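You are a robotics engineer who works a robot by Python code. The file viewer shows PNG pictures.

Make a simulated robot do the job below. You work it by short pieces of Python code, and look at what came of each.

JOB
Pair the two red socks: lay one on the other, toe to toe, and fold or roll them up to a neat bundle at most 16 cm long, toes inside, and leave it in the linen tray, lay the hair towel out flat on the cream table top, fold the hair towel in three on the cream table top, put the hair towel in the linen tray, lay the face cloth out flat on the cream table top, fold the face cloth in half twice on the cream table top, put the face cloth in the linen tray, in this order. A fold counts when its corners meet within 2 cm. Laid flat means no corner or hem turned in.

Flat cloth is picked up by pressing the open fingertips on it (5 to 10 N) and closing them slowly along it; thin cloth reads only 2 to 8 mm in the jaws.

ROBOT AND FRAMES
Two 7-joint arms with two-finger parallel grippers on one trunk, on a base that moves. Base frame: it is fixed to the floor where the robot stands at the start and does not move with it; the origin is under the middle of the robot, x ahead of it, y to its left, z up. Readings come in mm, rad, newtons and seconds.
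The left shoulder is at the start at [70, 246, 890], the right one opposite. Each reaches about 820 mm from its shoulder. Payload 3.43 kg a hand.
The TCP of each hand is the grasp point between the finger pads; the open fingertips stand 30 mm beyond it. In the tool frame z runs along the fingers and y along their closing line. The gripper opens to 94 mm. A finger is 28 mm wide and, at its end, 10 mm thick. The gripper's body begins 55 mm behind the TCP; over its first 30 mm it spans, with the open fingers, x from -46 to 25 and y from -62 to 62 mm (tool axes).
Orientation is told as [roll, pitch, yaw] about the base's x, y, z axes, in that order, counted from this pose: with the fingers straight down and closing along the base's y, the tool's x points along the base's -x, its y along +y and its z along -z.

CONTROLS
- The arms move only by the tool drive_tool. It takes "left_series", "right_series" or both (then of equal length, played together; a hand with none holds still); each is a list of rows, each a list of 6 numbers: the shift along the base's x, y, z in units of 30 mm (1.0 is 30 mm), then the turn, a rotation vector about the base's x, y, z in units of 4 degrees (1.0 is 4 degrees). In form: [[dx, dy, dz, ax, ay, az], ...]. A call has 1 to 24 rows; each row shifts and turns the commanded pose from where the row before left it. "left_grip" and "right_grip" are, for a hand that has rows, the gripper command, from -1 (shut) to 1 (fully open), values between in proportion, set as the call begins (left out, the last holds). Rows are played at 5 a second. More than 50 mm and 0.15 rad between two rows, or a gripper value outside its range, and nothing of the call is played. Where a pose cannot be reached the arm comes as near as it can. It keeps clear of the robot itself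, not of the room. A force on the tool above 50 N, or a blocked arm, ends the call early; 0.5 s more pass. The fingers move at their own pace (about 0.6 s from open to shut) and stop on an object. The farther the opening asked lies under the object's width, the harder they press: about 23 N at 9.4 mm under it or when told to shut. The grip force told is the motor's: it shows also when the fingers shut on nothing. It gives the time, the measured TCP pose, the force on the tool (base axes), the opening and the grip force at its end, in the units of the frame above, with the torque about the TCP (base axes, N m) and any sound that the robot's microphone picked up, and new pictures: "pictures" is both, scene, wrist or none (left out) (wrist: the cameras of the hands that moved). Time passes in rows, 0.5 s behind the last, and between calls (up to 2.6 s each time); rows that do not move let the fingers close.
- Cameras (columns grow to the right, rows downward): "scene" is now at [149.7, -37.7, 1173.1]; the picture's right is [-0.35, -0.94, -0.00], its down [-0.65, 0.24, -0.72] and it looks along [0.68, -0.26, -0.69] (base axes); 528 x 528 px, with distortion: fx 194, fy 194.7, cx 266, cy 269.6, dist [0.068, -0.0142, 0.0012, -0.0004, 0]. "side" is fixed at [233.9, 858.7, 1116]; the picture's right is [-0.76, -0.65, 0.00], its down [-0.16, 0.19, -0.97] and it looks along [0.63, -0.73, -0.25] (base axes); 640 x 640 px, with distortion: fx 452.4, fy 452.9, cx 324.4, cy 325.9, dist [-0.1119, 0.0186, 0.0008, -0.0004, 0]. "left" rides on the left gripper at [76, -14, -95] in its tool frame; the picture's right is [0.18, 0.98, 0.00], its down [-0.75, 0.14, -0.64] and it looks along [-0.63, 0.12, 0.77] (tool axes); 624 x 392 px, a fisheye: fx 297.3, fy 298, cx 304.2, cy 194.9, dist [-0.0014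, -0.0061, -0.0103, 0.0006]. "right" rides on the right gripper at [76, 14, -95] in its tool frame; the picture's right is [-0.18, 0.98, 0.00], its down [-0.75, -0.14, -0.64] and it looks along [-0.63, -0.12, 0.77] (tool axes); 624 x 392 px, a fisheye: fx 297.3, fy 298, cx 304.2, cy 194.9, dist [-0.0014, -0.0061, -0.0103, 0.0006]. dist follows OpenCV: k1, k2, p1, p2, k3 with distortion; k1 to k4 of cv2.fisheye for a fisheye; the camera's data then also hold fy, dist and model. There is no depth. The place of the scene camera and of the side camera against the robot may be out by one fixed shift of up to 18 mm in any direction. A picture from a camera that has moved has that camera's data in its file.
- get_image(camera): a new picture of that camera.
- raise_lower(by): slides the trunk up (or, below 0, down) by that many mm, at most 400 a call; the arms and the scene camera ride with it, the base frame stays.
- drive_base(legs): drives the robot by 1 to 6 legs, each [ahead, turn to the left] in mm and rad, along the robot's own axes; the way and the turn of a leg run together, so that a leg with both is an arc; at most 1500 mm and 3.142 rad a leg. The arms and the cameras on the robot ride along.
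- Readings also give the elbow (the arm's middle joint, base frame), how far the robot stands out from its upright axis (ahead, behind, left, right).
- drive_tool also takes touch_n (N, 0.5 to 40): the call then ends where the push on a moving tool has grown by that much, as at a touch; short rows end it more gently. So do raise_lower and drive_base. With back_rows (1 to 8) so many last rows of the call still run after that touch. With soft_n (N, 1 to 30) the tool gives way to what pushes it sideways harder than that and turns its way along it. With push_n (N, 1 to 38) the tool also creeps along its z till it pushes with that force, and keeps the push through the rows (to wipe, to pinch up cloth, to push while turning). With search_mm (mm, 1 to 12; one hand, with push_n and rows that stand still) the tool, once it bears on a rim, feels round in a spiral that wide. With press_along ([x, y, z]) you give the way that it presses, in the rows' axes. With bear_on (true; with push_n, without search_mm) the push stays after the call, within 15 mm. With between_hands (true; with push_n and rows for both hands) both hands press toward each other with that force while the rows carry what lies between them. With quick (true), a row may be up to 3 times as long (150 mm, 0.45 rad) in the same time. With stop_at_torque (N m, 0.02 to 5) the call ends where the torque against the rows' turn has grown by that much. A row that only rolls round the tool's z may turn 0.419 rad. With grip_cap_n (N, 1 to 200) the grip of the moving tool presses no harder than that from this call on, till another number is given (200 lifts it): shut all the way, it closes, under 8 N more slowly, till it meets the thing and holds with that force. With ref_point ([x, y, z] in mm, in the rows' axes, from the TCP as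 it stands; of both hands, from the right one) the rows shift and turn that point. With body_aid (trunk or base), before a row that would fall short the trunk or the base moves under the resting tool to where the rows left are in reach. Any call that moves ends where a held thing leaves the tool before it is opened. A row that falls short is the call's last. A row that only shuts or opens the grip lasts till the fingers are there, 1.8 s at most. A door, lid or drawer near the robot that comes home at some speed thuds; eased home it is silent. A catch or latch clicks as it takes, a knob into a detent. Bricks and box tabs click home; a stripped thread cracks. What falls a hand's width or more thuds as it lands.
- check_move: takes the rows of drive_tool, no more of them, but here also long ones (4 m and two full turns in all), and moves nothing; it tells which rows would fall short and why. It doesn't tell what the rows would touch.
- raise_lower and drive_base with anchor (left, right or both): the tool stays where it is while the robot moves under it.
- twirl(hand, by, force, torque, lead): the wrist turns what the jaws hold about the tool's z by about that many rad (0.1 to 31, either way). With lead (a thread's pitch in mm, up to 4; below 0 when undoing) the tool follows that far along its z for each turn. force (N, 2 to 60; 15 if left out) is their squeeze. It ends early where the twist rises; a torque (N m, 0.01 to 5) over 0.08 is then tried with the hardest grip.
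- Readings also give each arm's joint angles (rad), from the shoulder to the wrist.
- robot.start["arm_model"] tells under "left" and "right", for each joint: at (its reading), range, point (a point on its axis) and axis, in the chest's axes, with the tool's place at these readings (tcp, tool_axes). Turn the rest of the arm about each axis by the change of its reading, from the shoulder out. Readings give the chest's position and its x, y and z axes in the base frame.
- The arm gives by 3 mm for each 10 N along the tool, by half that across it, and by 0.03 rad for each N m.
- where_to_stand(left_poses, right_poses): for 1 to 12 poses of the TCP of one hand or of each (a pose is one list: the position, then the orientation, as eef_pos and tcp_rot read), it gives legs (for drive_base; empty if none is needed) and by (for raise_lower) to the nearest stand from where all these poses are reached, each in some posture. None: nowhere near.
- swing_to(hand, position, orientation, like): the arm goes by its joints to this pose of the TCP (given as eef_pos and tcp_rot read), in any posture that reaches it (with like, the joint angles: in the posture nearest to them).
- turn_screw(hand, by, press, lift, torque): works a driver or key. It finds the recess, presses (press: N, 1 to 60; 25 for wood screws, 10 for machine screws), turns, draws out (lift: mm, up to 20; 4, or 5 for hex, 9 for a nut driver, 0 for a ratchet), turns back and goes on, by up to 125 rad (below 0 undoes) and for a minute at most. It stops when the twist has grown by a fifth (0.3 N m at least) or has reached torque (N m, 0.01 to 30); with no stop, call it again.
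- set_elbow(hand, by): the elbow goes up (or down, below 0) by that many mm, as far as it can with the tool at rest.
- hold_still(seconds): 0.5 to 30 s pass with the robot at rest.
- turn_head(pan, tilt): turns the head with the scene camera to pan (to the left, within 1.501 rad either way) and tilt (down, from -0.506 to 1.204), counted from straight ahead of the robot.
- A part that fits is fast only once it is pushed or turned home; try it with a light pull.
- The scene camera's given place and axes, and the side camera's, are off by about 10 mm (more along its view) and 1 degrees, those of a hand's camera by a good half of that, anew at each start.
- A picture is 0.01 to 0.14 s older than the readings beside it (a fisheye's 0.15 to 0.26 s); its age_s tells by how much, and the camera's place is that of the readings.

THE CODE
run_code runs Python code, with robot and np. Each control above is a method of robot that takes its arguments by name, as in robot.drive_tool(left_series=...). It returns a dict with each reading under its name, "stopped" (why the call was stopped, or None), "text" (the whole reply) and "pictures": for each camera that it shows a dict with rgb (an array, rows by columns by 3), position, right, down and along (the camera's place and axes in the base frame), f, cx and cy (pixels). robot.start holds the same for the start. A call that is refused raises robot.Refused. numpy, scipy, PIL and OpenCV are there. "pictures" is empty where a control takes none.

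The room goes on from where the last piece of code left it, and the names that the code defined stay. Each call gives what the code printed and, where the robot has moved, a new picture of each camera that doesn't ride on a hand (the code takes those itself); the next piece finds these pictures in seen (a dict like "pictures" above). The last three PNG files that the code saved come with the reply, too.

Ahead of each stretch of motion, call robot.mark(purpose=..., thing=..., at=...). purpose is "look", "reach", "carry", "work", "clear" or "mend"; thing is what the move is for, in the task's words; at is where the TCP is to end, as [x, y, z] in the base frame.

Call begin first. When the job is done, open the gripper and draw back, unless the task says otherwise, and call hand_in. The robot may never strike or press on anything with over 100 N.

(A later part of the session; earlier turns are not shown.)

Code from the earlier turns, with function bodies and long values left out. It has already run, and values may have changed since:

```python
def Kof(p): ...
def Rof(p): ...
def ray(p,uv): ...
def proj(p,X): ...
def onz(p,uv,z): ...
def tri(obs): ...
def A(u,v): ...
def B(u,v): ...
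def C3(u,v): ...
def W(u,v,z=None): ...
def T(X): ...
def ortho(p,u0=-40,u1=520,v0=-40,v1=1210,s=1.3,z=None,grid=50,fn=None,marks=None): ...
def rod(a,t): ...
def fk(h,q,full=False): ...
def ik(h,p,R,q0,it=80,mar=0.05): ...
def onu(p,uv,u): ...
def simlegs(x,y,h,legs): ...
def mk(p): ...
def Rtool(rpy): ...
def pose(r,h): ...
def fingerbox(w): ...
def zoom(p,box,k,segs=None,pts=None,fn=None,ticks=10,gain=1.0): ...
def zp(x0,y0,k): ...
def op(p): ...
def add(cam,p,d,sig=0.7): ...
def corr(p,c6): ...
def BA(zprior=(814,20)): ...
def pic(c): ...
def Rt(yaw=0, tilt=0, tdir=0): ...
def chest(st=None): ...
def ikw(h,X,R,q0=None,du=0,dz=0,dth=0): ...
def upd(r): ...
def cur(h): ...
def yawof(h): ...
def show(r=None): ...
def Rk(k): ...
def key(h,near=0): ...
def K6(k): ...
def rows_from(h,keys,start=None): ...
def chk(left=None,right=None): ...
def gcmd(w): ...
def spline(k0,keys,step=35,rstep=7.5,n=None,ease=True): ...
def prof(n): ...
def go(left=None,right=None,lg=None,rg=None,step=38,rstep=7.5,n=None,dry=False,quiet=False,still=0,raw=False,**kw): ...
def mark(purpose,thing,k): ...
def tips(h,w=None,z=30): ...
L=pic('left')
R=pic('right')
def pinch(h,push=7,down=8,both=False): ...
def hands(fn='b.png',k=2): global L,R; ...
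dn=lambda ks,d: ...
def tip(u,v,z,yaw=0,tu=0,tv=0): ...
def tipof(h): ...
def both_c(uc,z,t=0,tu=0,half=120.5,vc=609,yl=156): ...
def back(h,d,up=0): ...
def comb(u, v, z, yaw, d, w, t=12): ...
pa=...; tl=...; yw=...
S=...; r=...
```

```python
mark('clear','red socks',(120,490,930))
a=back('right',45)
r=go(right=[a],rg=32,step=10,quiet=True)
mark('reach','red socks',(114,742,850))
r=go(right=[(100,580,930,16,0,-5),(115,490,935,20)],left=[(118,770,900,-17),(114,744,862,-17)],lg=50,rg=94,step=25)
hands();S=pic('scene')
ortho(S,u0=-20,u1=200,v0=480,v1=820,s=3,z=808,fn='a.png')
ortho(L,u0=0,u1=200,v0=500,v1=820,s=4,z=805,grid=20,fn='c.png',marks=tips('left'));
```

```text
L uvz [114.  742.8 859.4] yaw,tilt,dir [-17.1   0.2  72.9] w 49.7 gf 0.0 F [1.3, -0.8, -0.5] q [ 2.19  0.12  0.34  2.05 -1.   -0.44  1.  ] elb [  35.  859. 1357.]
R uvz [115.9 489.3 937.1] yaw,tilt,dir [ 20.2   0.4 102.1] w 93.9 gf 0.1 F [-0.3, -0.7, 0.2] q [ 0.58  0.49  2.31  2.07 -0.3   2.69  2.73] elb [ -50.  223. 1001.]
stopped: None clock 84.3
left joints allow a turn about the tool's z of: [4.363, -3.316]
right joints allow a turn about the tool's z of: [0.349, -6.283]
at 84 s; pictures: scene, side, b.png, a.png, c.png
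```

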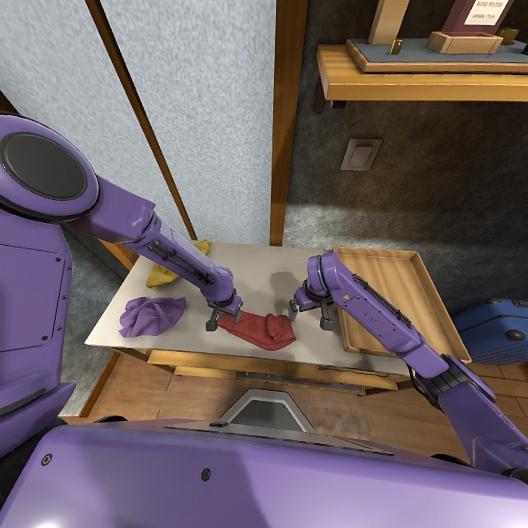

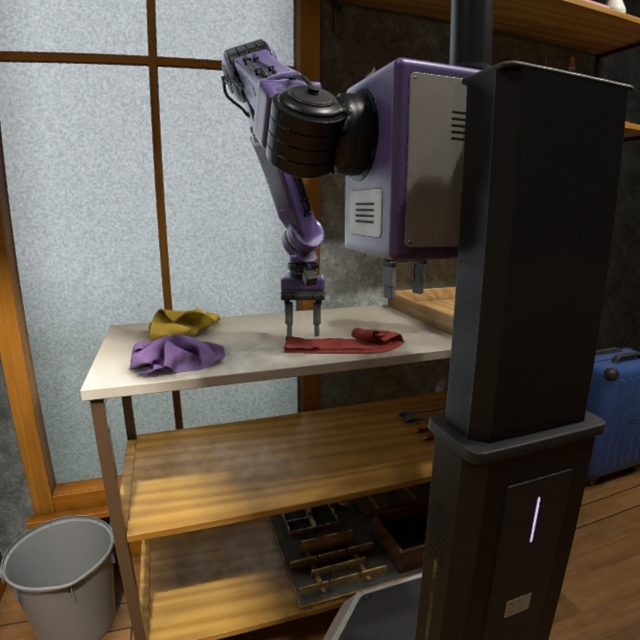

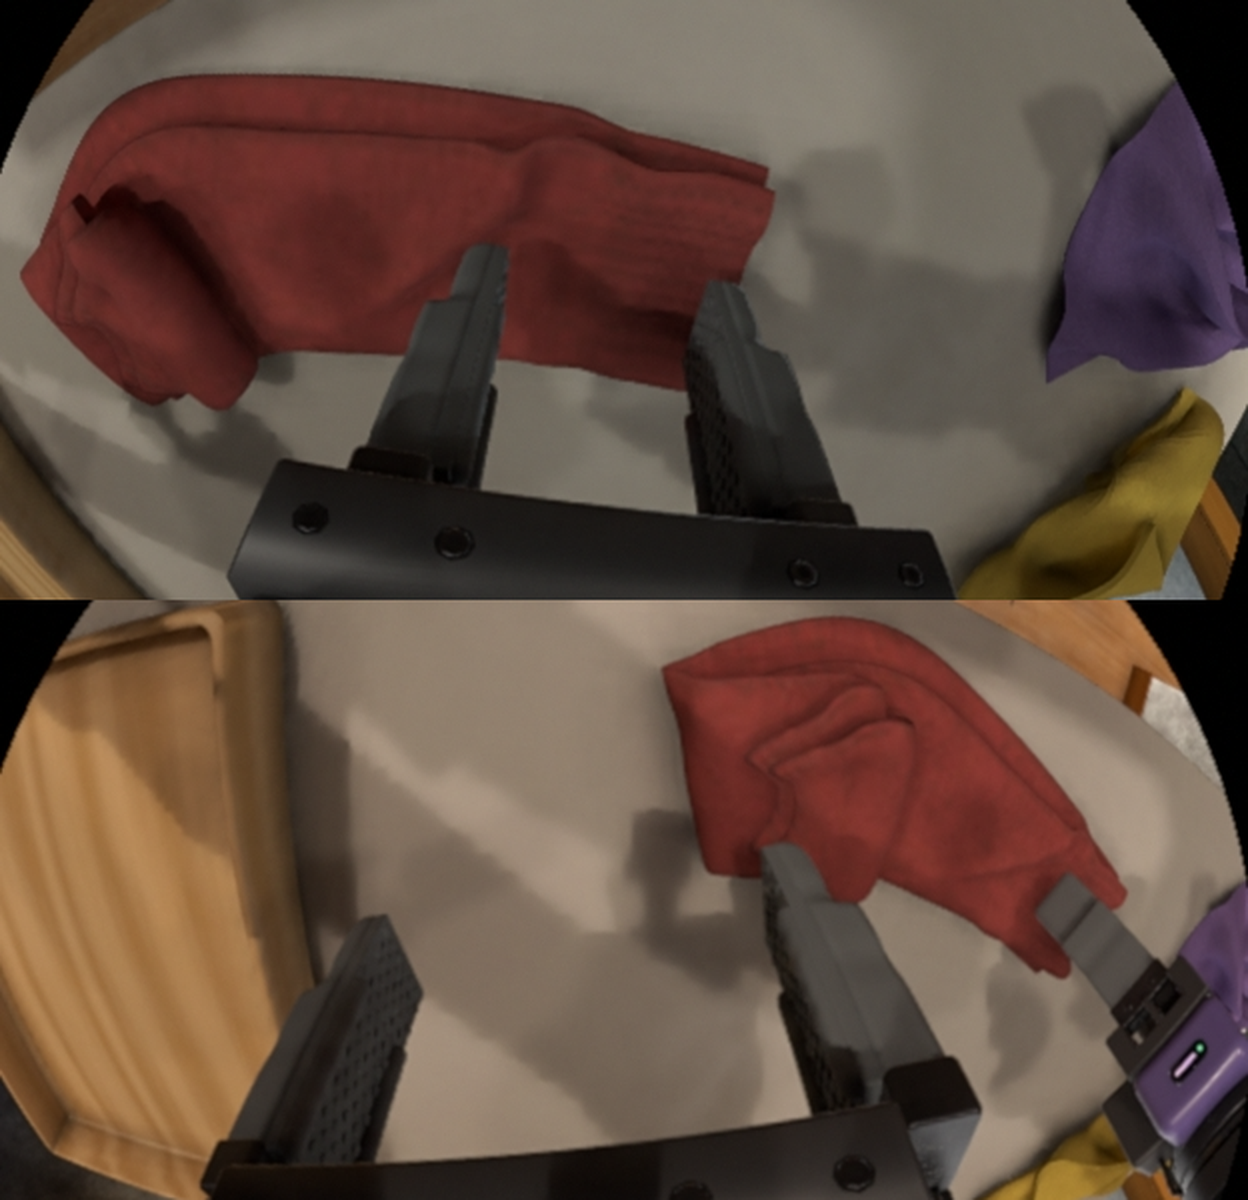

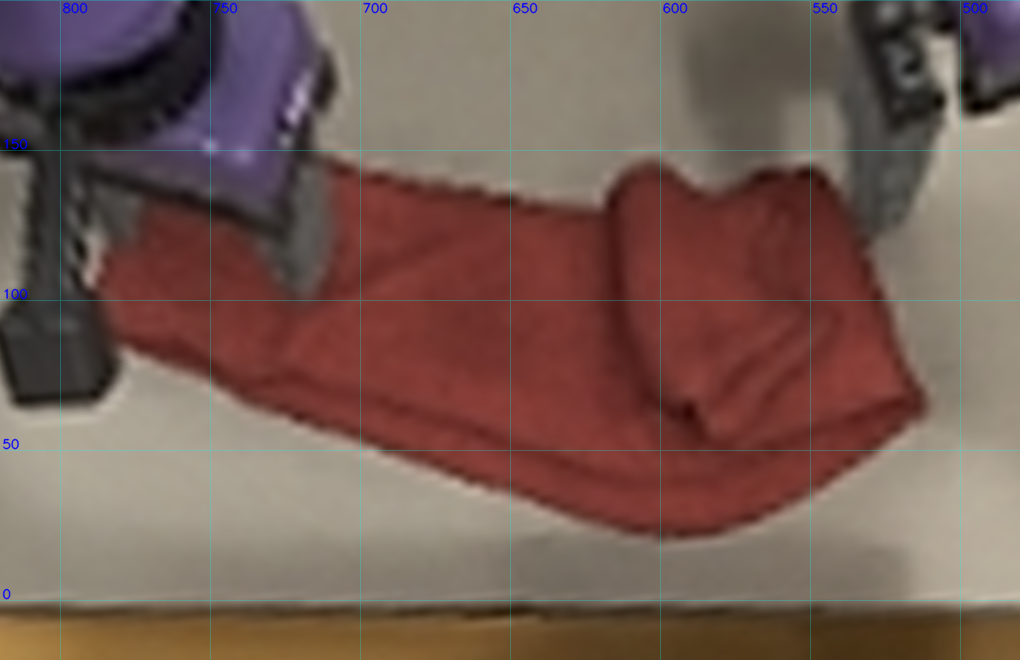

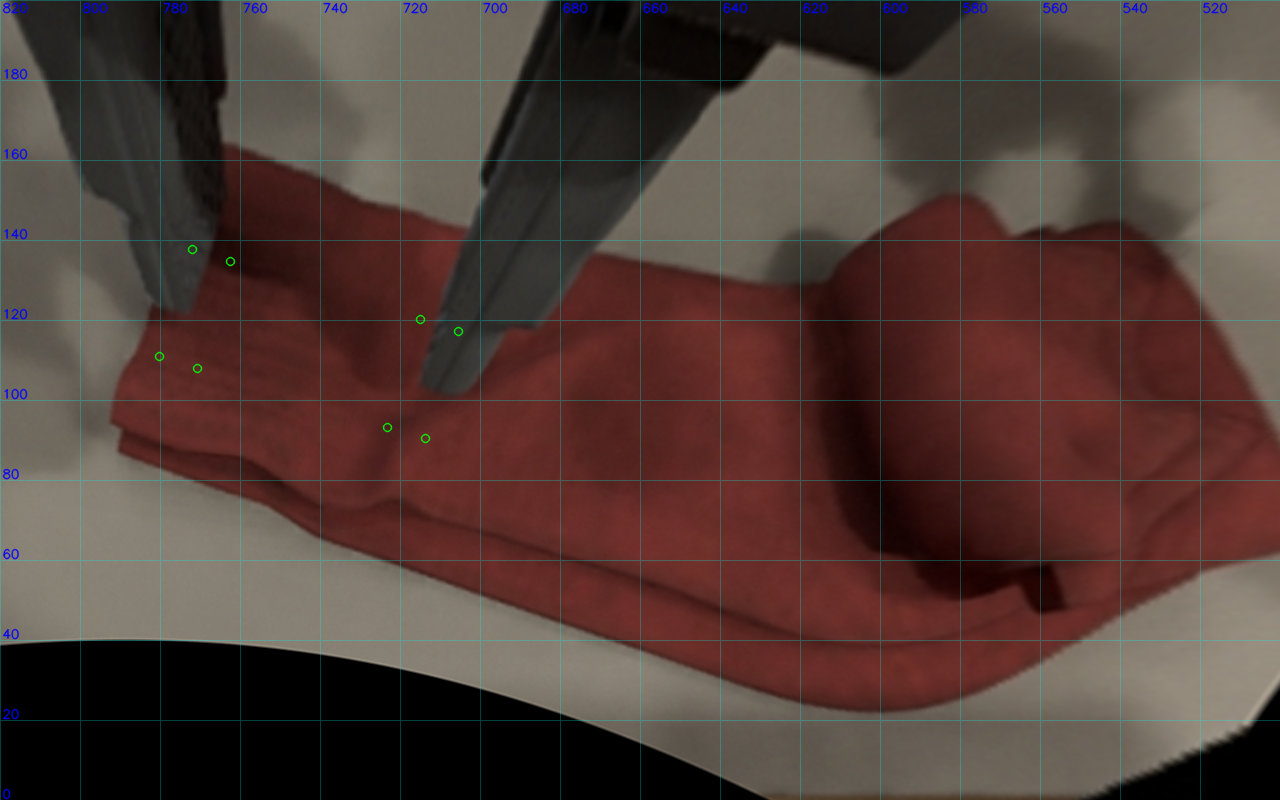

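```python
r=go(left=[(115,745,844,-17)],lg=50,step=10,quiet=True)
r=pinch('left',push=8)
hands();S=pic('scene')
ortho(S,u0=-20,u1=200,v0=480,v1=820,s=3,z=808,fn='a.png');
```

```text
touch [array([116.3, 745.2, 835.8])] [[-1.0, 0.2, 1.5]] True
L uvz [116.2 744.7 835.5] yaw,tilt,dir [-17.    0.2 -35.4] w 6.5 gf 11.5 F [1.1, -0.7, 7.6] q [ 2.11  0.07  0.3   2.   -1.03 -0.37  1.  ] elb [  48.  843. 1336.]
R uvz [115.5 489.1 937.1] yaw,tilt,dir [ 20.2   0.3 110.2] w 93.9 gf 0.0 F [-0.3, 0.5, 1.1] q [ 0.58  0.49  2.31  2.07 -0.3   2.69  2.73] elb [ -50.  223. 1001.]
stopped: None clock 93.5
left joints allow a turn about the tool's z of: [4.363, -3.491]
at 94 s; pictures: scene, side, b.png, a.png
```

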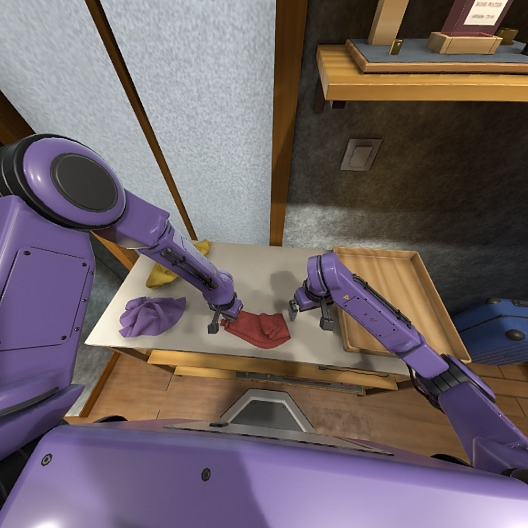

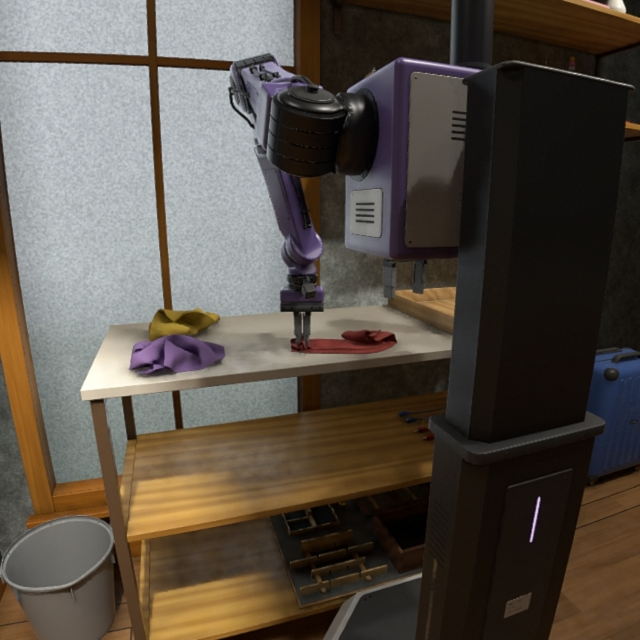

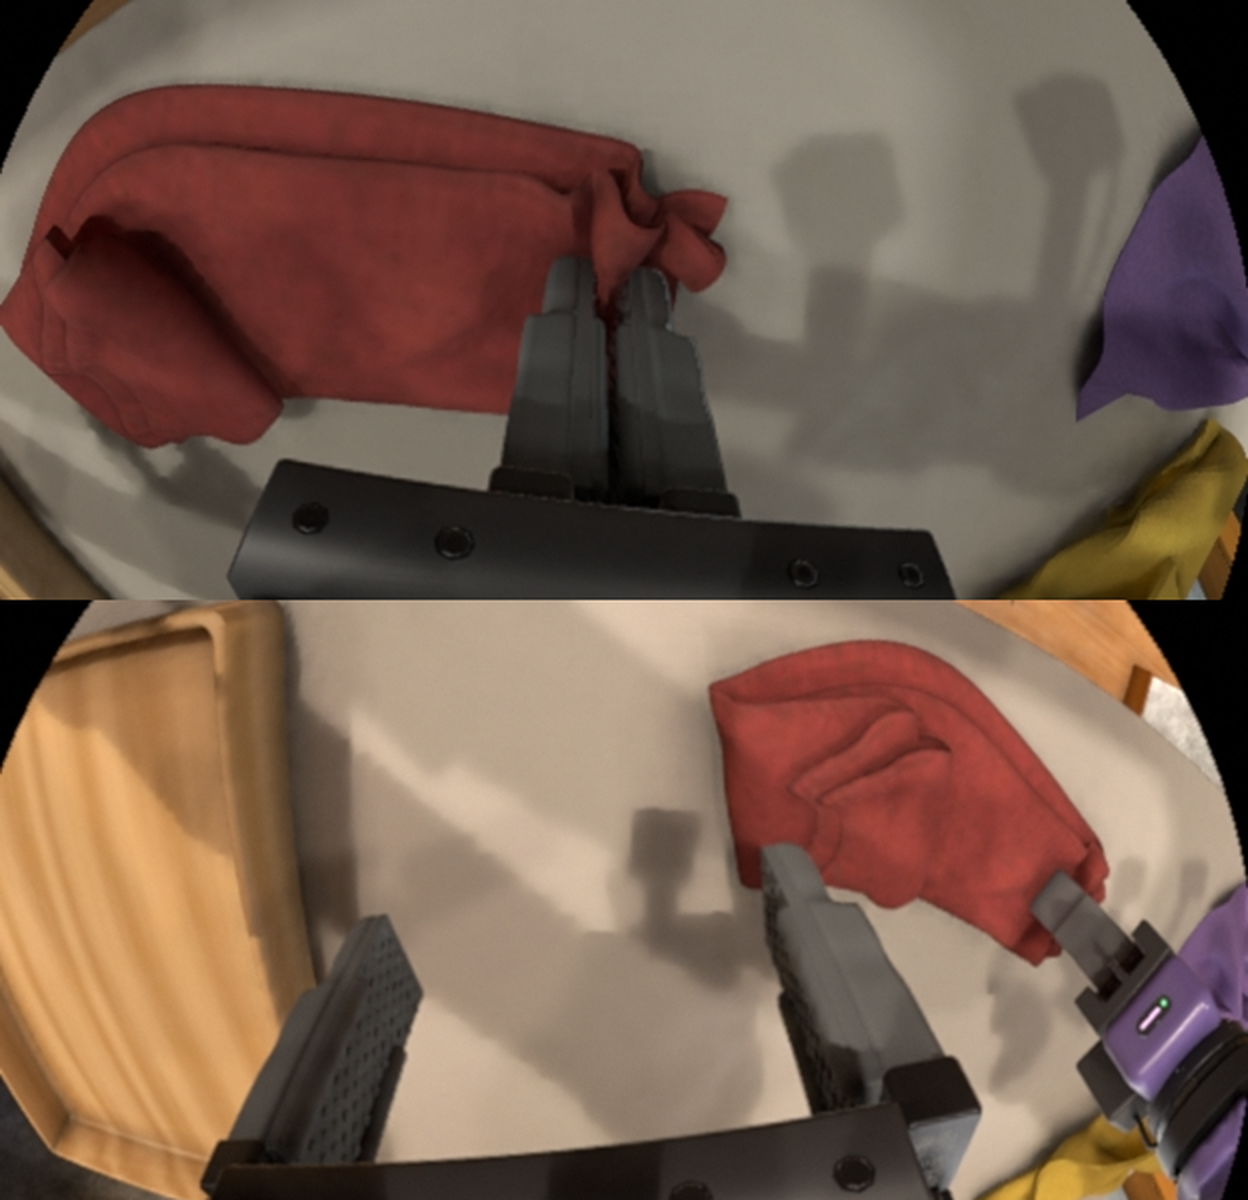

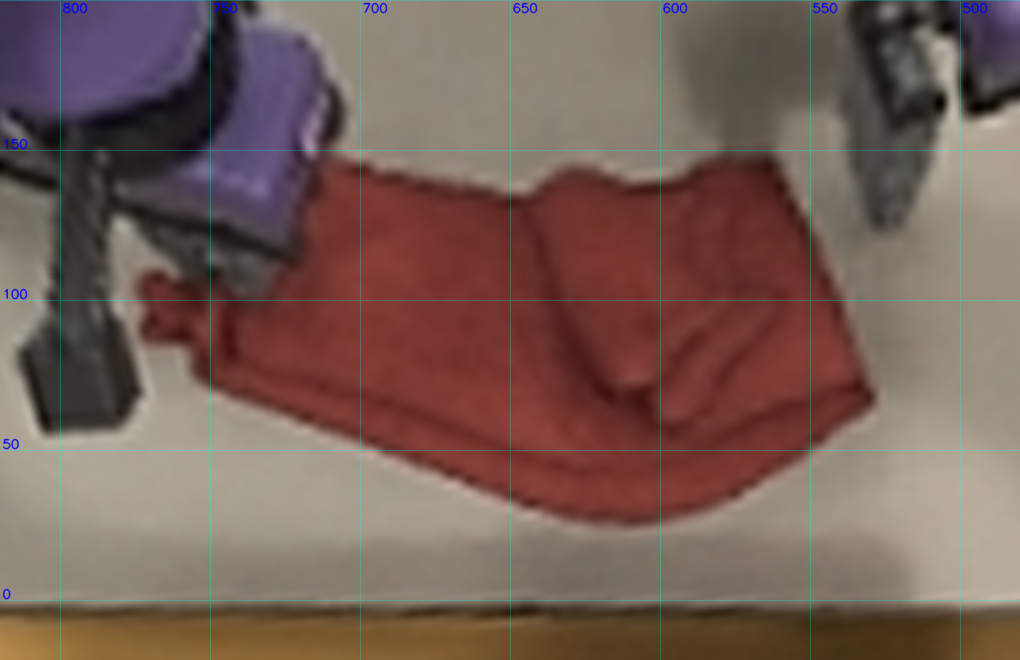

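```python
pa=[tip(112,730,843,-15),tip(103,682,872,-7,0,5),tip(101,636,864,1,0,11),tip(103,604,838,6,0,15)]
rr=[(125,375,965,22)]
r=go(left=pa,right=rr,dry=True)
if 'every row' in r['text']:
    mark('work','red socks',pa[-1])
    r=go(left=pa,right=rr,step=13)
    hands();S=pic('scene');D=pic('side');zoom(D,(260,290,430,370),7,gain=1.3,fn='c.png')
    ortho(S,u0=-20,u1=200,v0=480,v1=820,s=3,z=812,fn='a.png');
```

```text
7 rows: every row is in reach
L uvz [102.1 596.6 864.2] yaw,tilt,dir [ 5.9 14.7 90.7] w 6.8 gf 11.4 F [0.6, -0.5, -0.5] q [ 2.07 -0.3   0.62  1.7  -0.68 -0.95  1.74] elb [  36.  732. 1323.]
R uvz [123.8 376.3 964.4] yaw,tilt,dir [ 21.8   0.1 -94.8] w 93.9 gf 0.0 F [-0.2, -0.2, -0.4] q [0.55 0.85 2.5  2.18 0.1  2.49 2.72] elb [ -86.  134. 1050.]
stopped: None clock 97.4
left joints allow a turn about the tool's z of: [5.236, -0.175]
right joints allow a turn about the tool's z of: [0.349, -6.283]
at 97 s; pictures: scene, side, b.png, c.png, a.png
```

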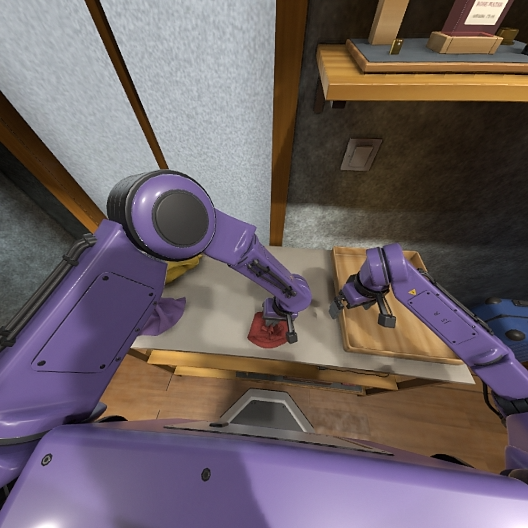

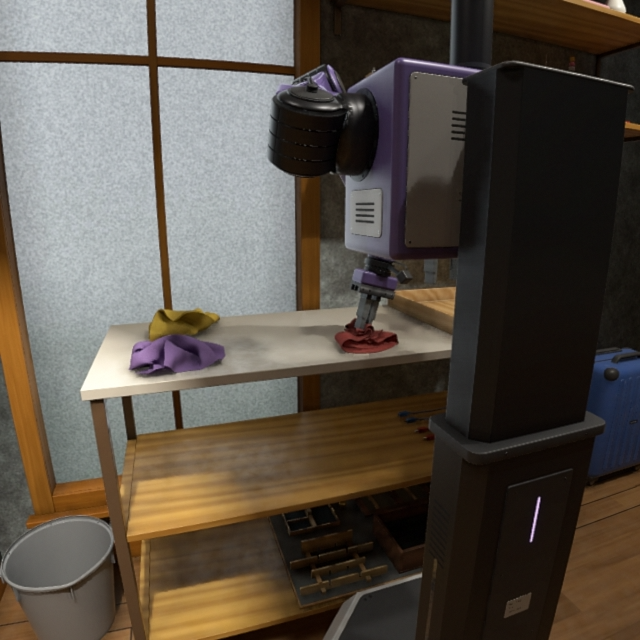

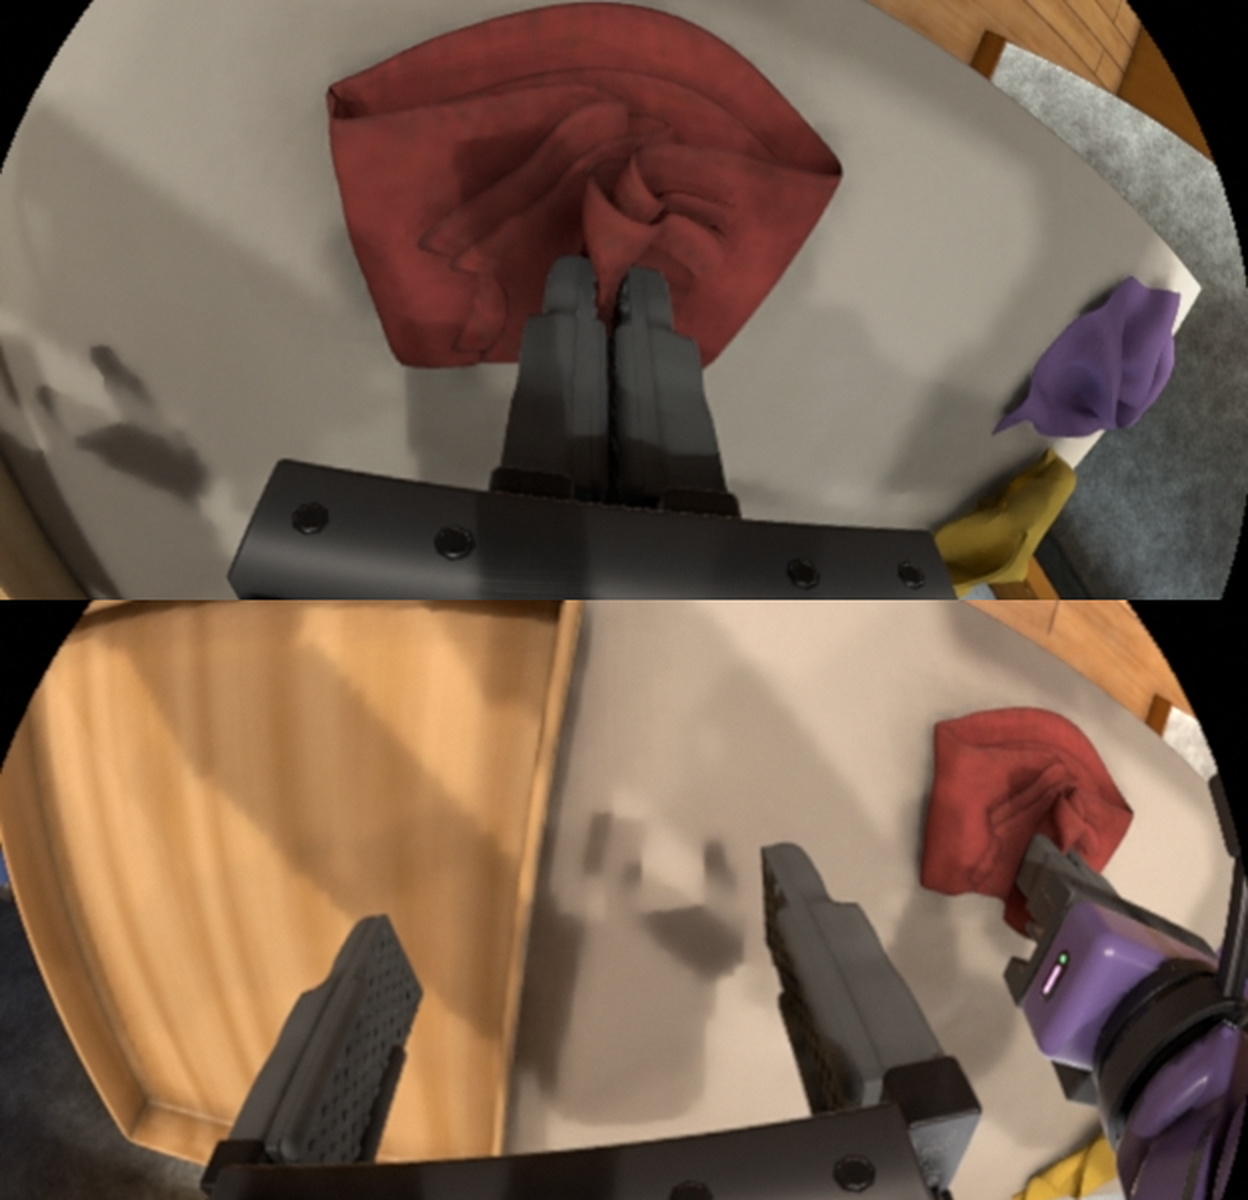

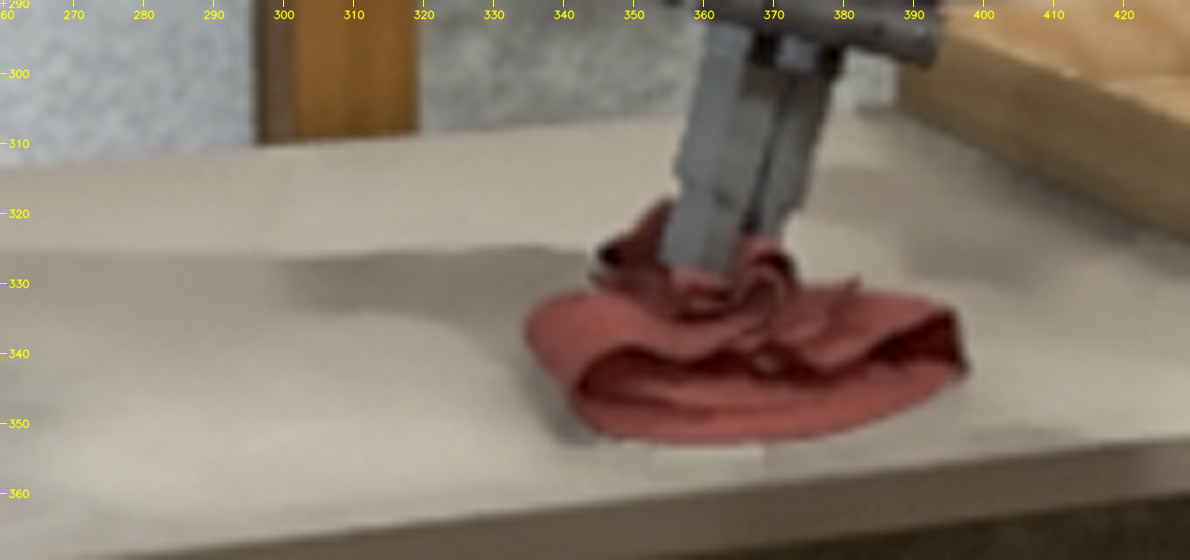

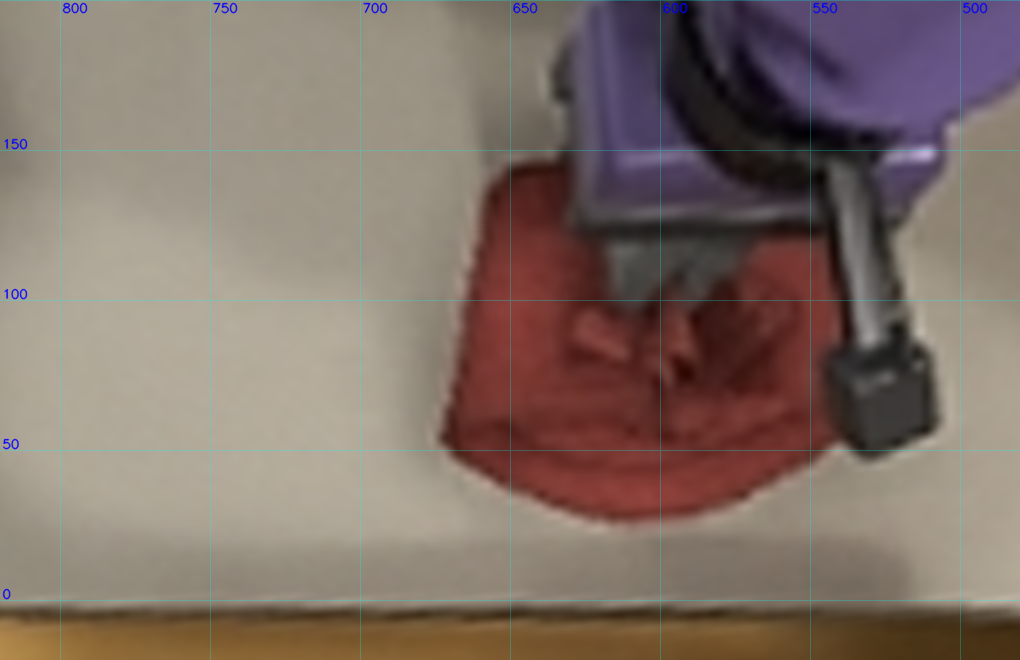

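```python
r=go(left=[tip(103,600,852,6,0,8),tip(103,602,858,6,0,0)],lg=72,step=8,rstep=5)
hands();S=pic('scene');D=pic('side');zoom(D,(300,290,430,370),9,gain=1.3,fn='c.png')
ortho(L,u0=0,u1=200,v0=500,v1=720,s=4,z=828,grid=20,fn='a.png',marks=tips('left'));
```

```text
L uvz [102.6 601.5 887.5] yaw,tilt,dir [ 6.   0.3 84.7] w 71.8 gf 0.0 F [0.3, 0.5, 0.2] q [ 2.13 -0.08  0.66  1.88 -0.86 -0.7   1.68] elb [  42.  792. 1344.]
R uvz [124.2 376.2 964.3] yaw,tilt,dir [ 21.8   0.1 -94.8] w 93.9 gf 0.0 F [0.4, -0.6, 0.4] q [0.55 0.85 2.5  2.18 0.1  2.49 2.72] elb [ -87.  137. 1052.]
stopped: None clock 98.9
left joints allow a turn about the tool's z of: [5.061, -1.396]
at 99 s; pictures: scene, side, b.png, c.png, a.png
```

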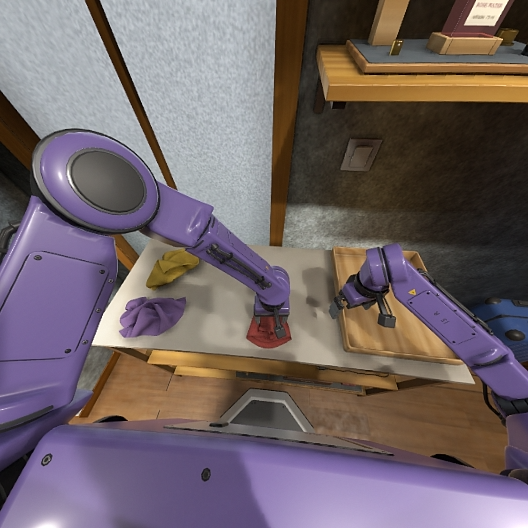

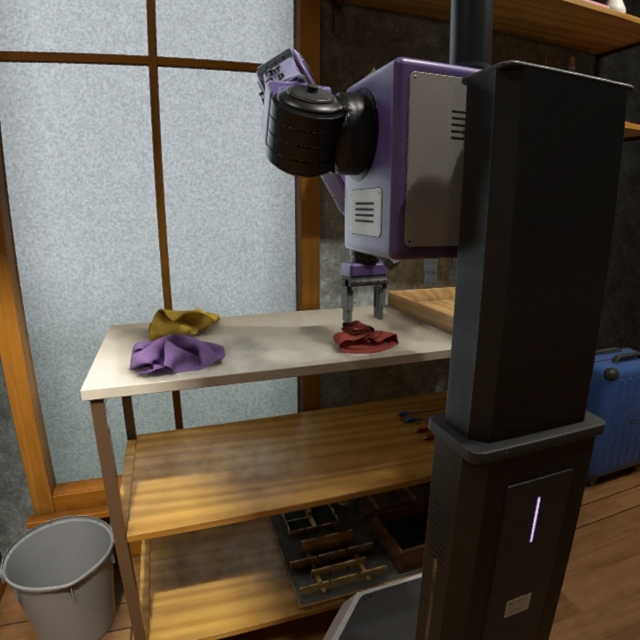

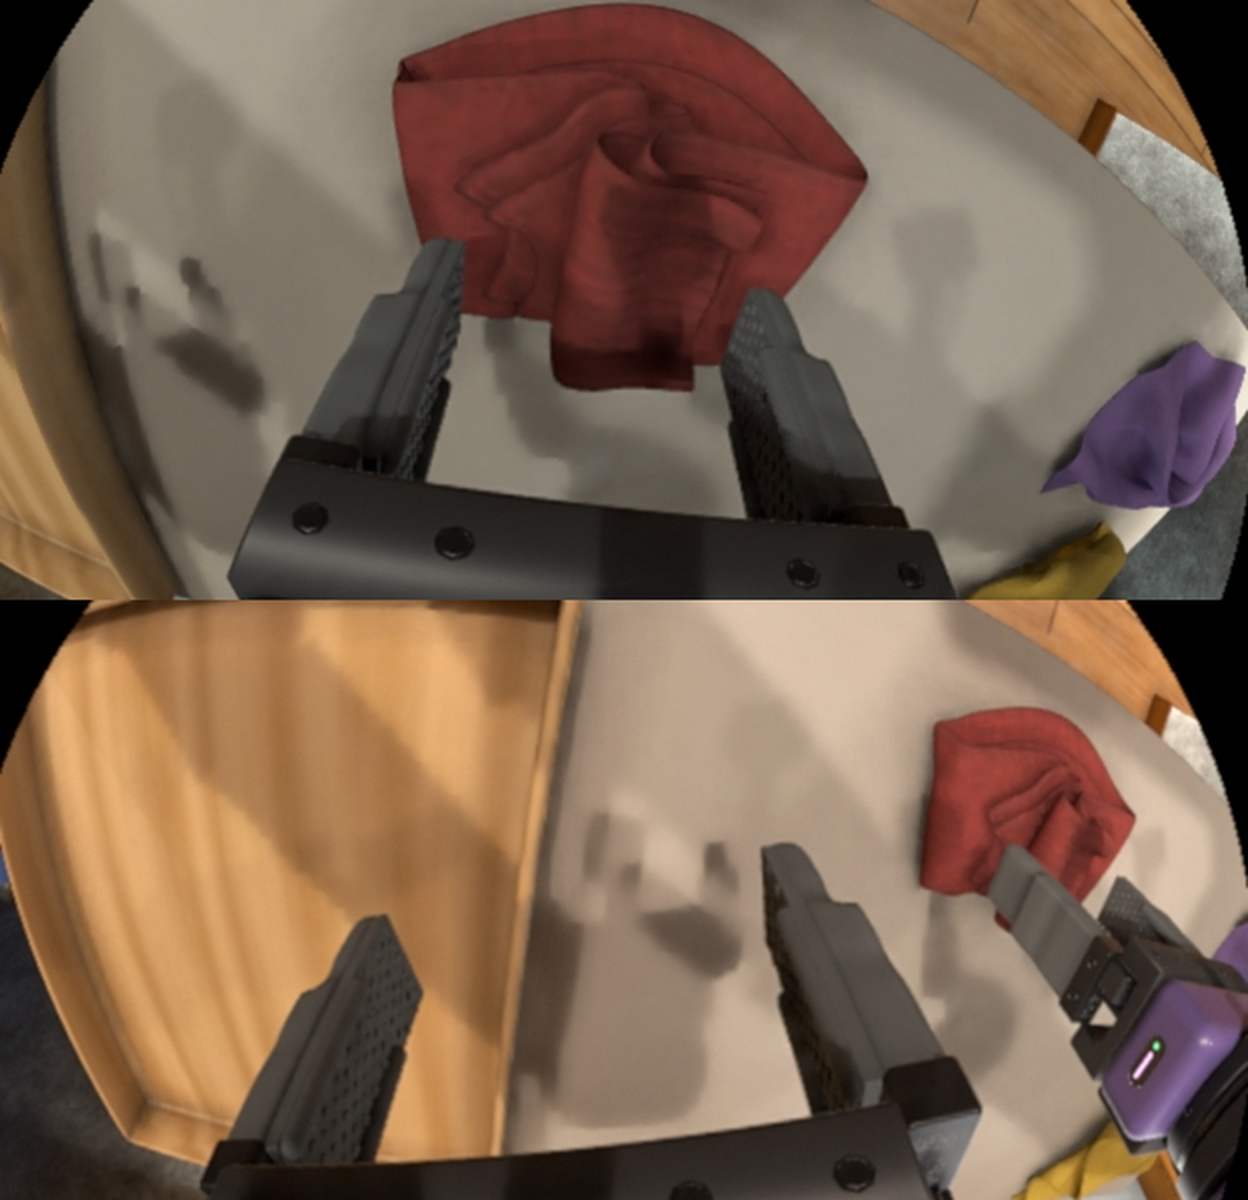

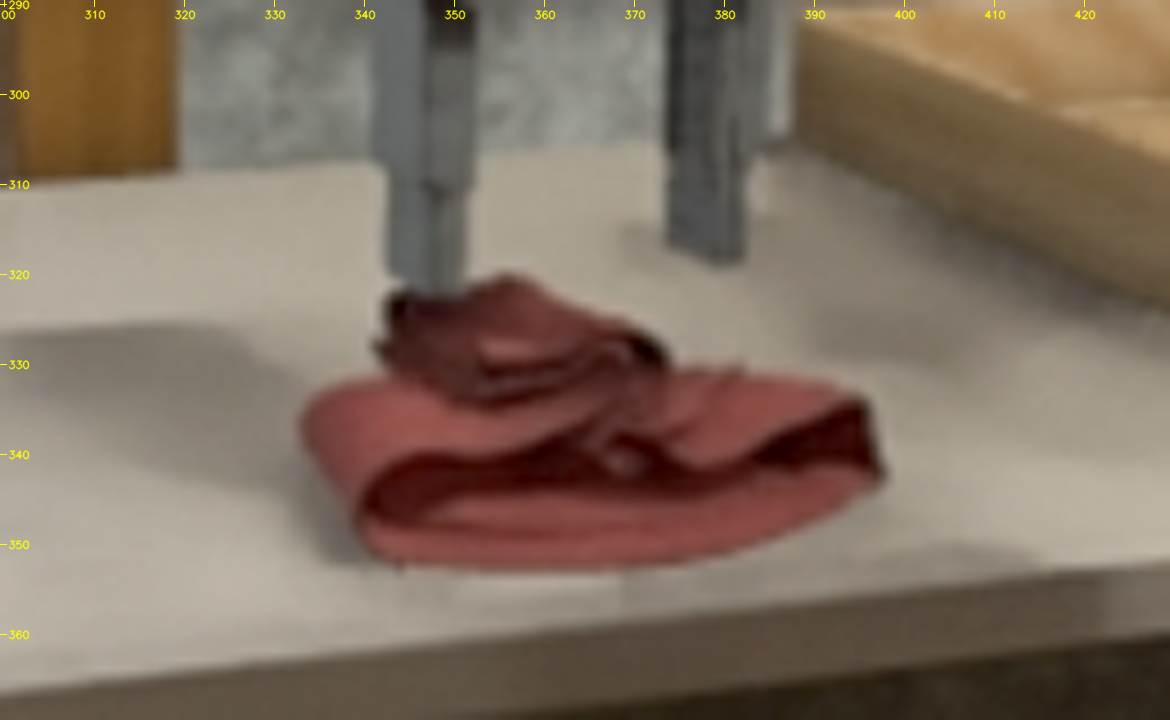

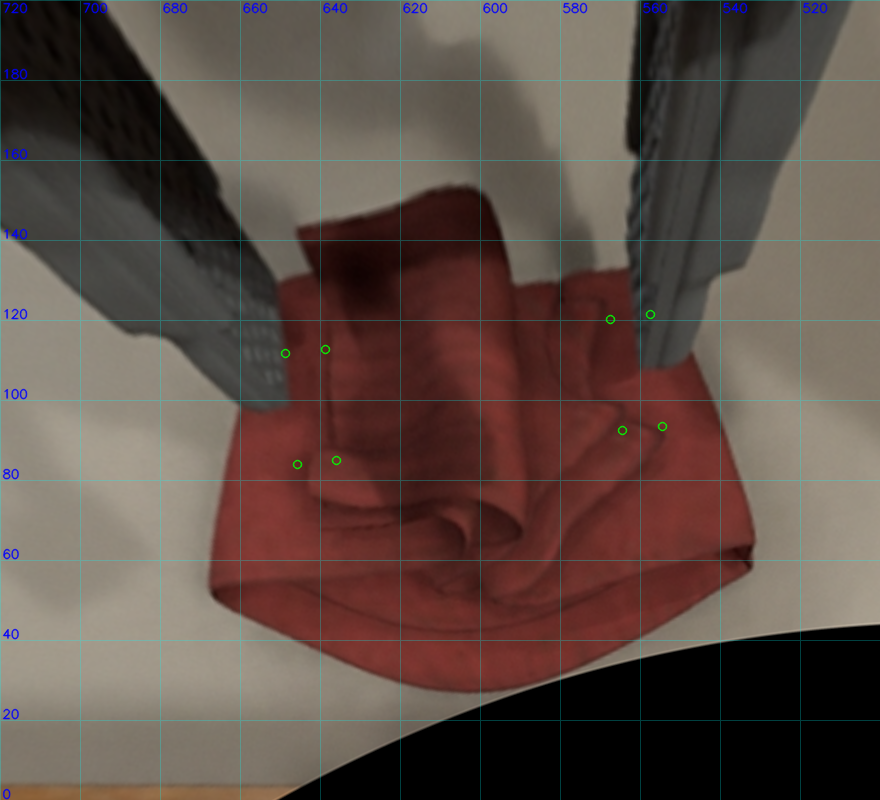

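```python
dd=(0.03,-1)
cb=lambda v,z,u=104:comb(u,v,z,3,dd,72,14)
pa=[cb(652,850),cb(654,824),cb(635,824),cb(612,830),cb(585,832),cb(560,829)]
r=go(left=pa,dry=True)
if 'every row' in r['text']:
    mark('work','red socks',pa[-1])
    r=go(left=pa[:2],step=10,quiet=True)
    r=go(left=pa[2:],step=8)
    hands();D=pic('side');zoom(D,(300,290,430,370),9,gain=1.3,fn='c.png')
```

```text
7 rows: every row is in reach
L uvz [105.  531.9 866.4] yaw,tilt,dir [  3.1  14.3 -89. ] w 71.9 gf 0.0 F [0.2, 1.3, 0.7] q [ 1.99 -0.09  0.7   1.79 -1.   -0.47  1.61] elb [  57.  789. 1308.]
R uvz [125.  375.4 963.5] yaw,tilt,dir [ 21.8   0.1 -94.8] w 93.9 gf 0.1 F [0.1, 0.7, -0.4] q [0.55 0.85 2.5  2.17 0.1  2.49 2.72] elb [ -82.  133. 1049.]
stopped: None clock 103.7
left joints allow a turn about the tool's z of: [4.887, -1.92]
at 104 s; pictures: scene, side, b.png, c.png
```

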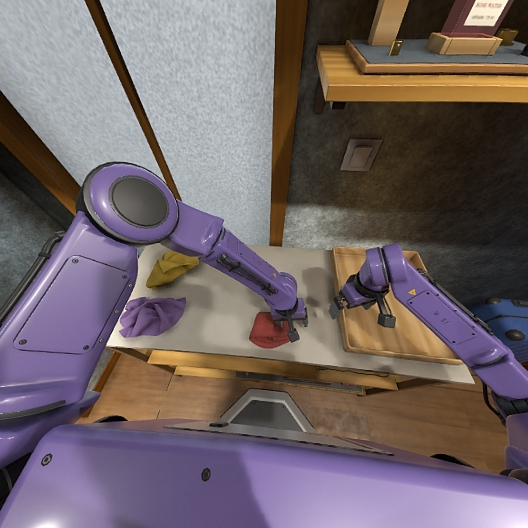

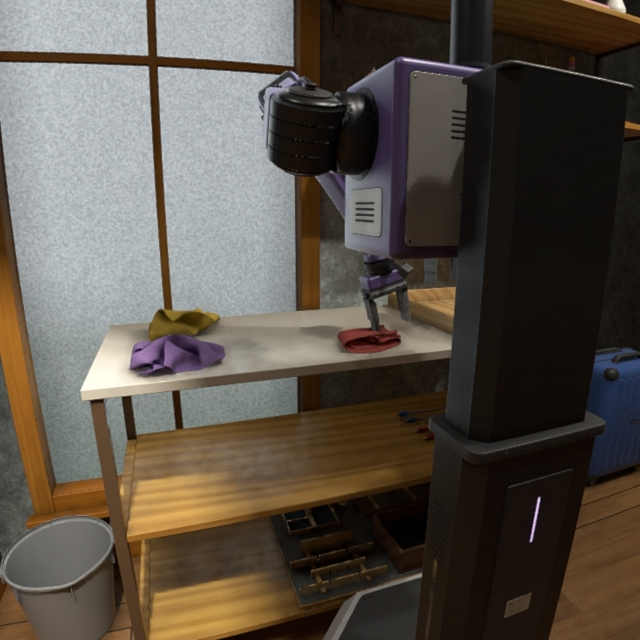

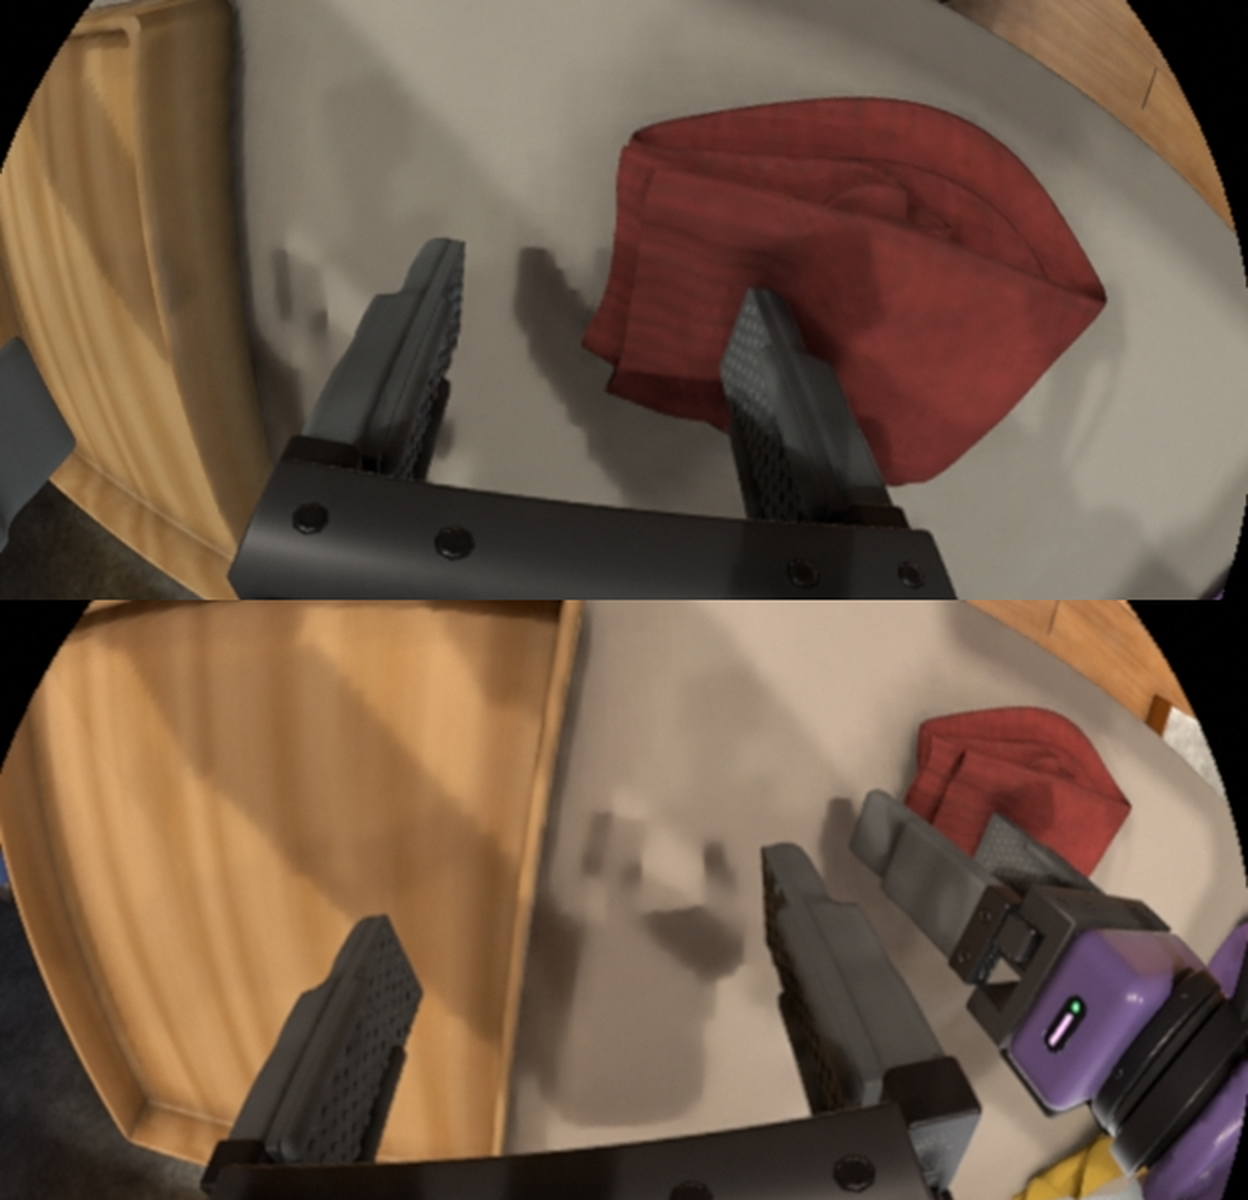

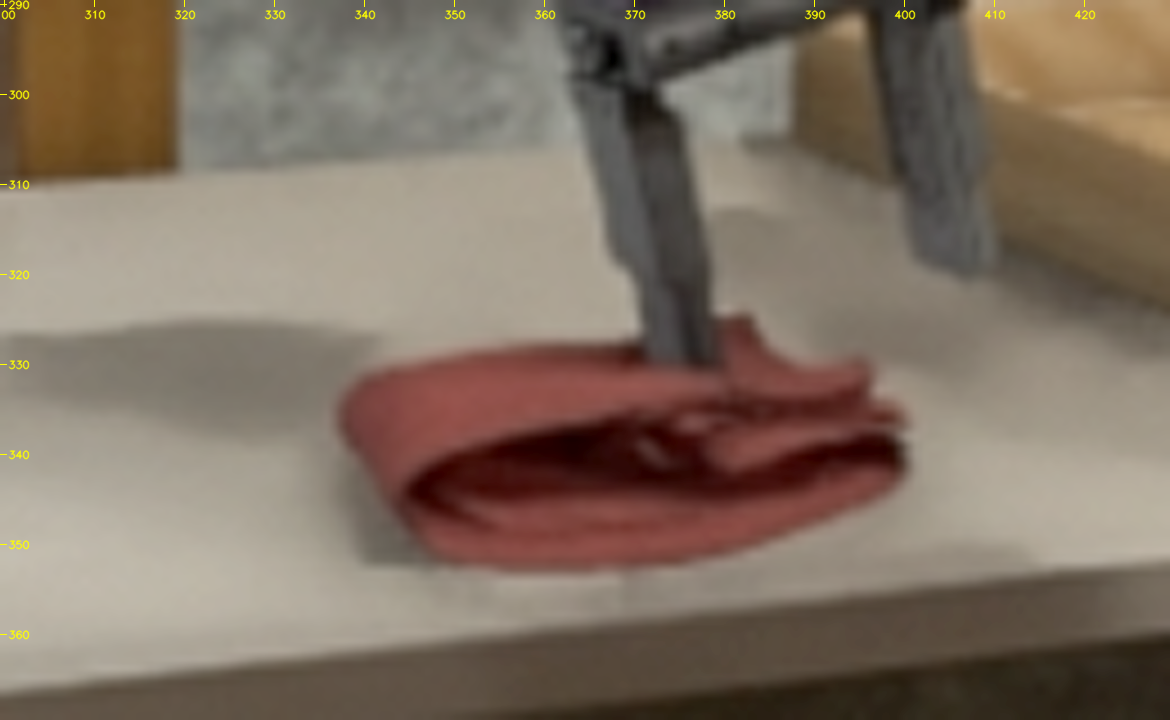

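```python
mark('clear','red socks',(230,930,1020))
r=go(left=[(108,545,915,3,0,-12),(150,720,1000,0,0,0),(250,950,1020,0)],right=[(125,378,966,22),(112,450,955,20),(100,585,905,14)],lg=60,step=34)
hands();S=pic('scene');D=pic('side');zoom(D,(300,290,430,370),9,gain=1.3,fn='c.png')
ortho(R,u0=0,u1=200,v0=490,v1=710,s=4,z=815,grid=20,fn='a.png',marks=tips('right'));
```

```text
L uvz [ 249.8  951.  1022.1] yaw,tilt,dir [ -0.1   0.2 -18.5] w 60.4 gf 0.1 F [0.9, 0.8, 0.5] q [ 2.34  0.84  0.48  1.6  -0.67 -1.35  0.75] elb [ -52. 1038. 1338.]
R uvz [101.7 585.  905.7] yaw,tilt,dir [14.3  0.4 52.9] w 93.9 gf 0.0 F [-0.4, -0.1, 0.7] q [ 0.61  0.24  2.14  1.9  -0.36  2.58  3.03] elb [-36. 294. 984.]
stopped: None clock 107.6
left joints allow a turn about the tool's z of: [4.014, -3.316]
right joints allow a turn about the tool's z of: [0.349, -6.283]
at 108 s; pictures: scene, side, b.png, c.png, a.png
```

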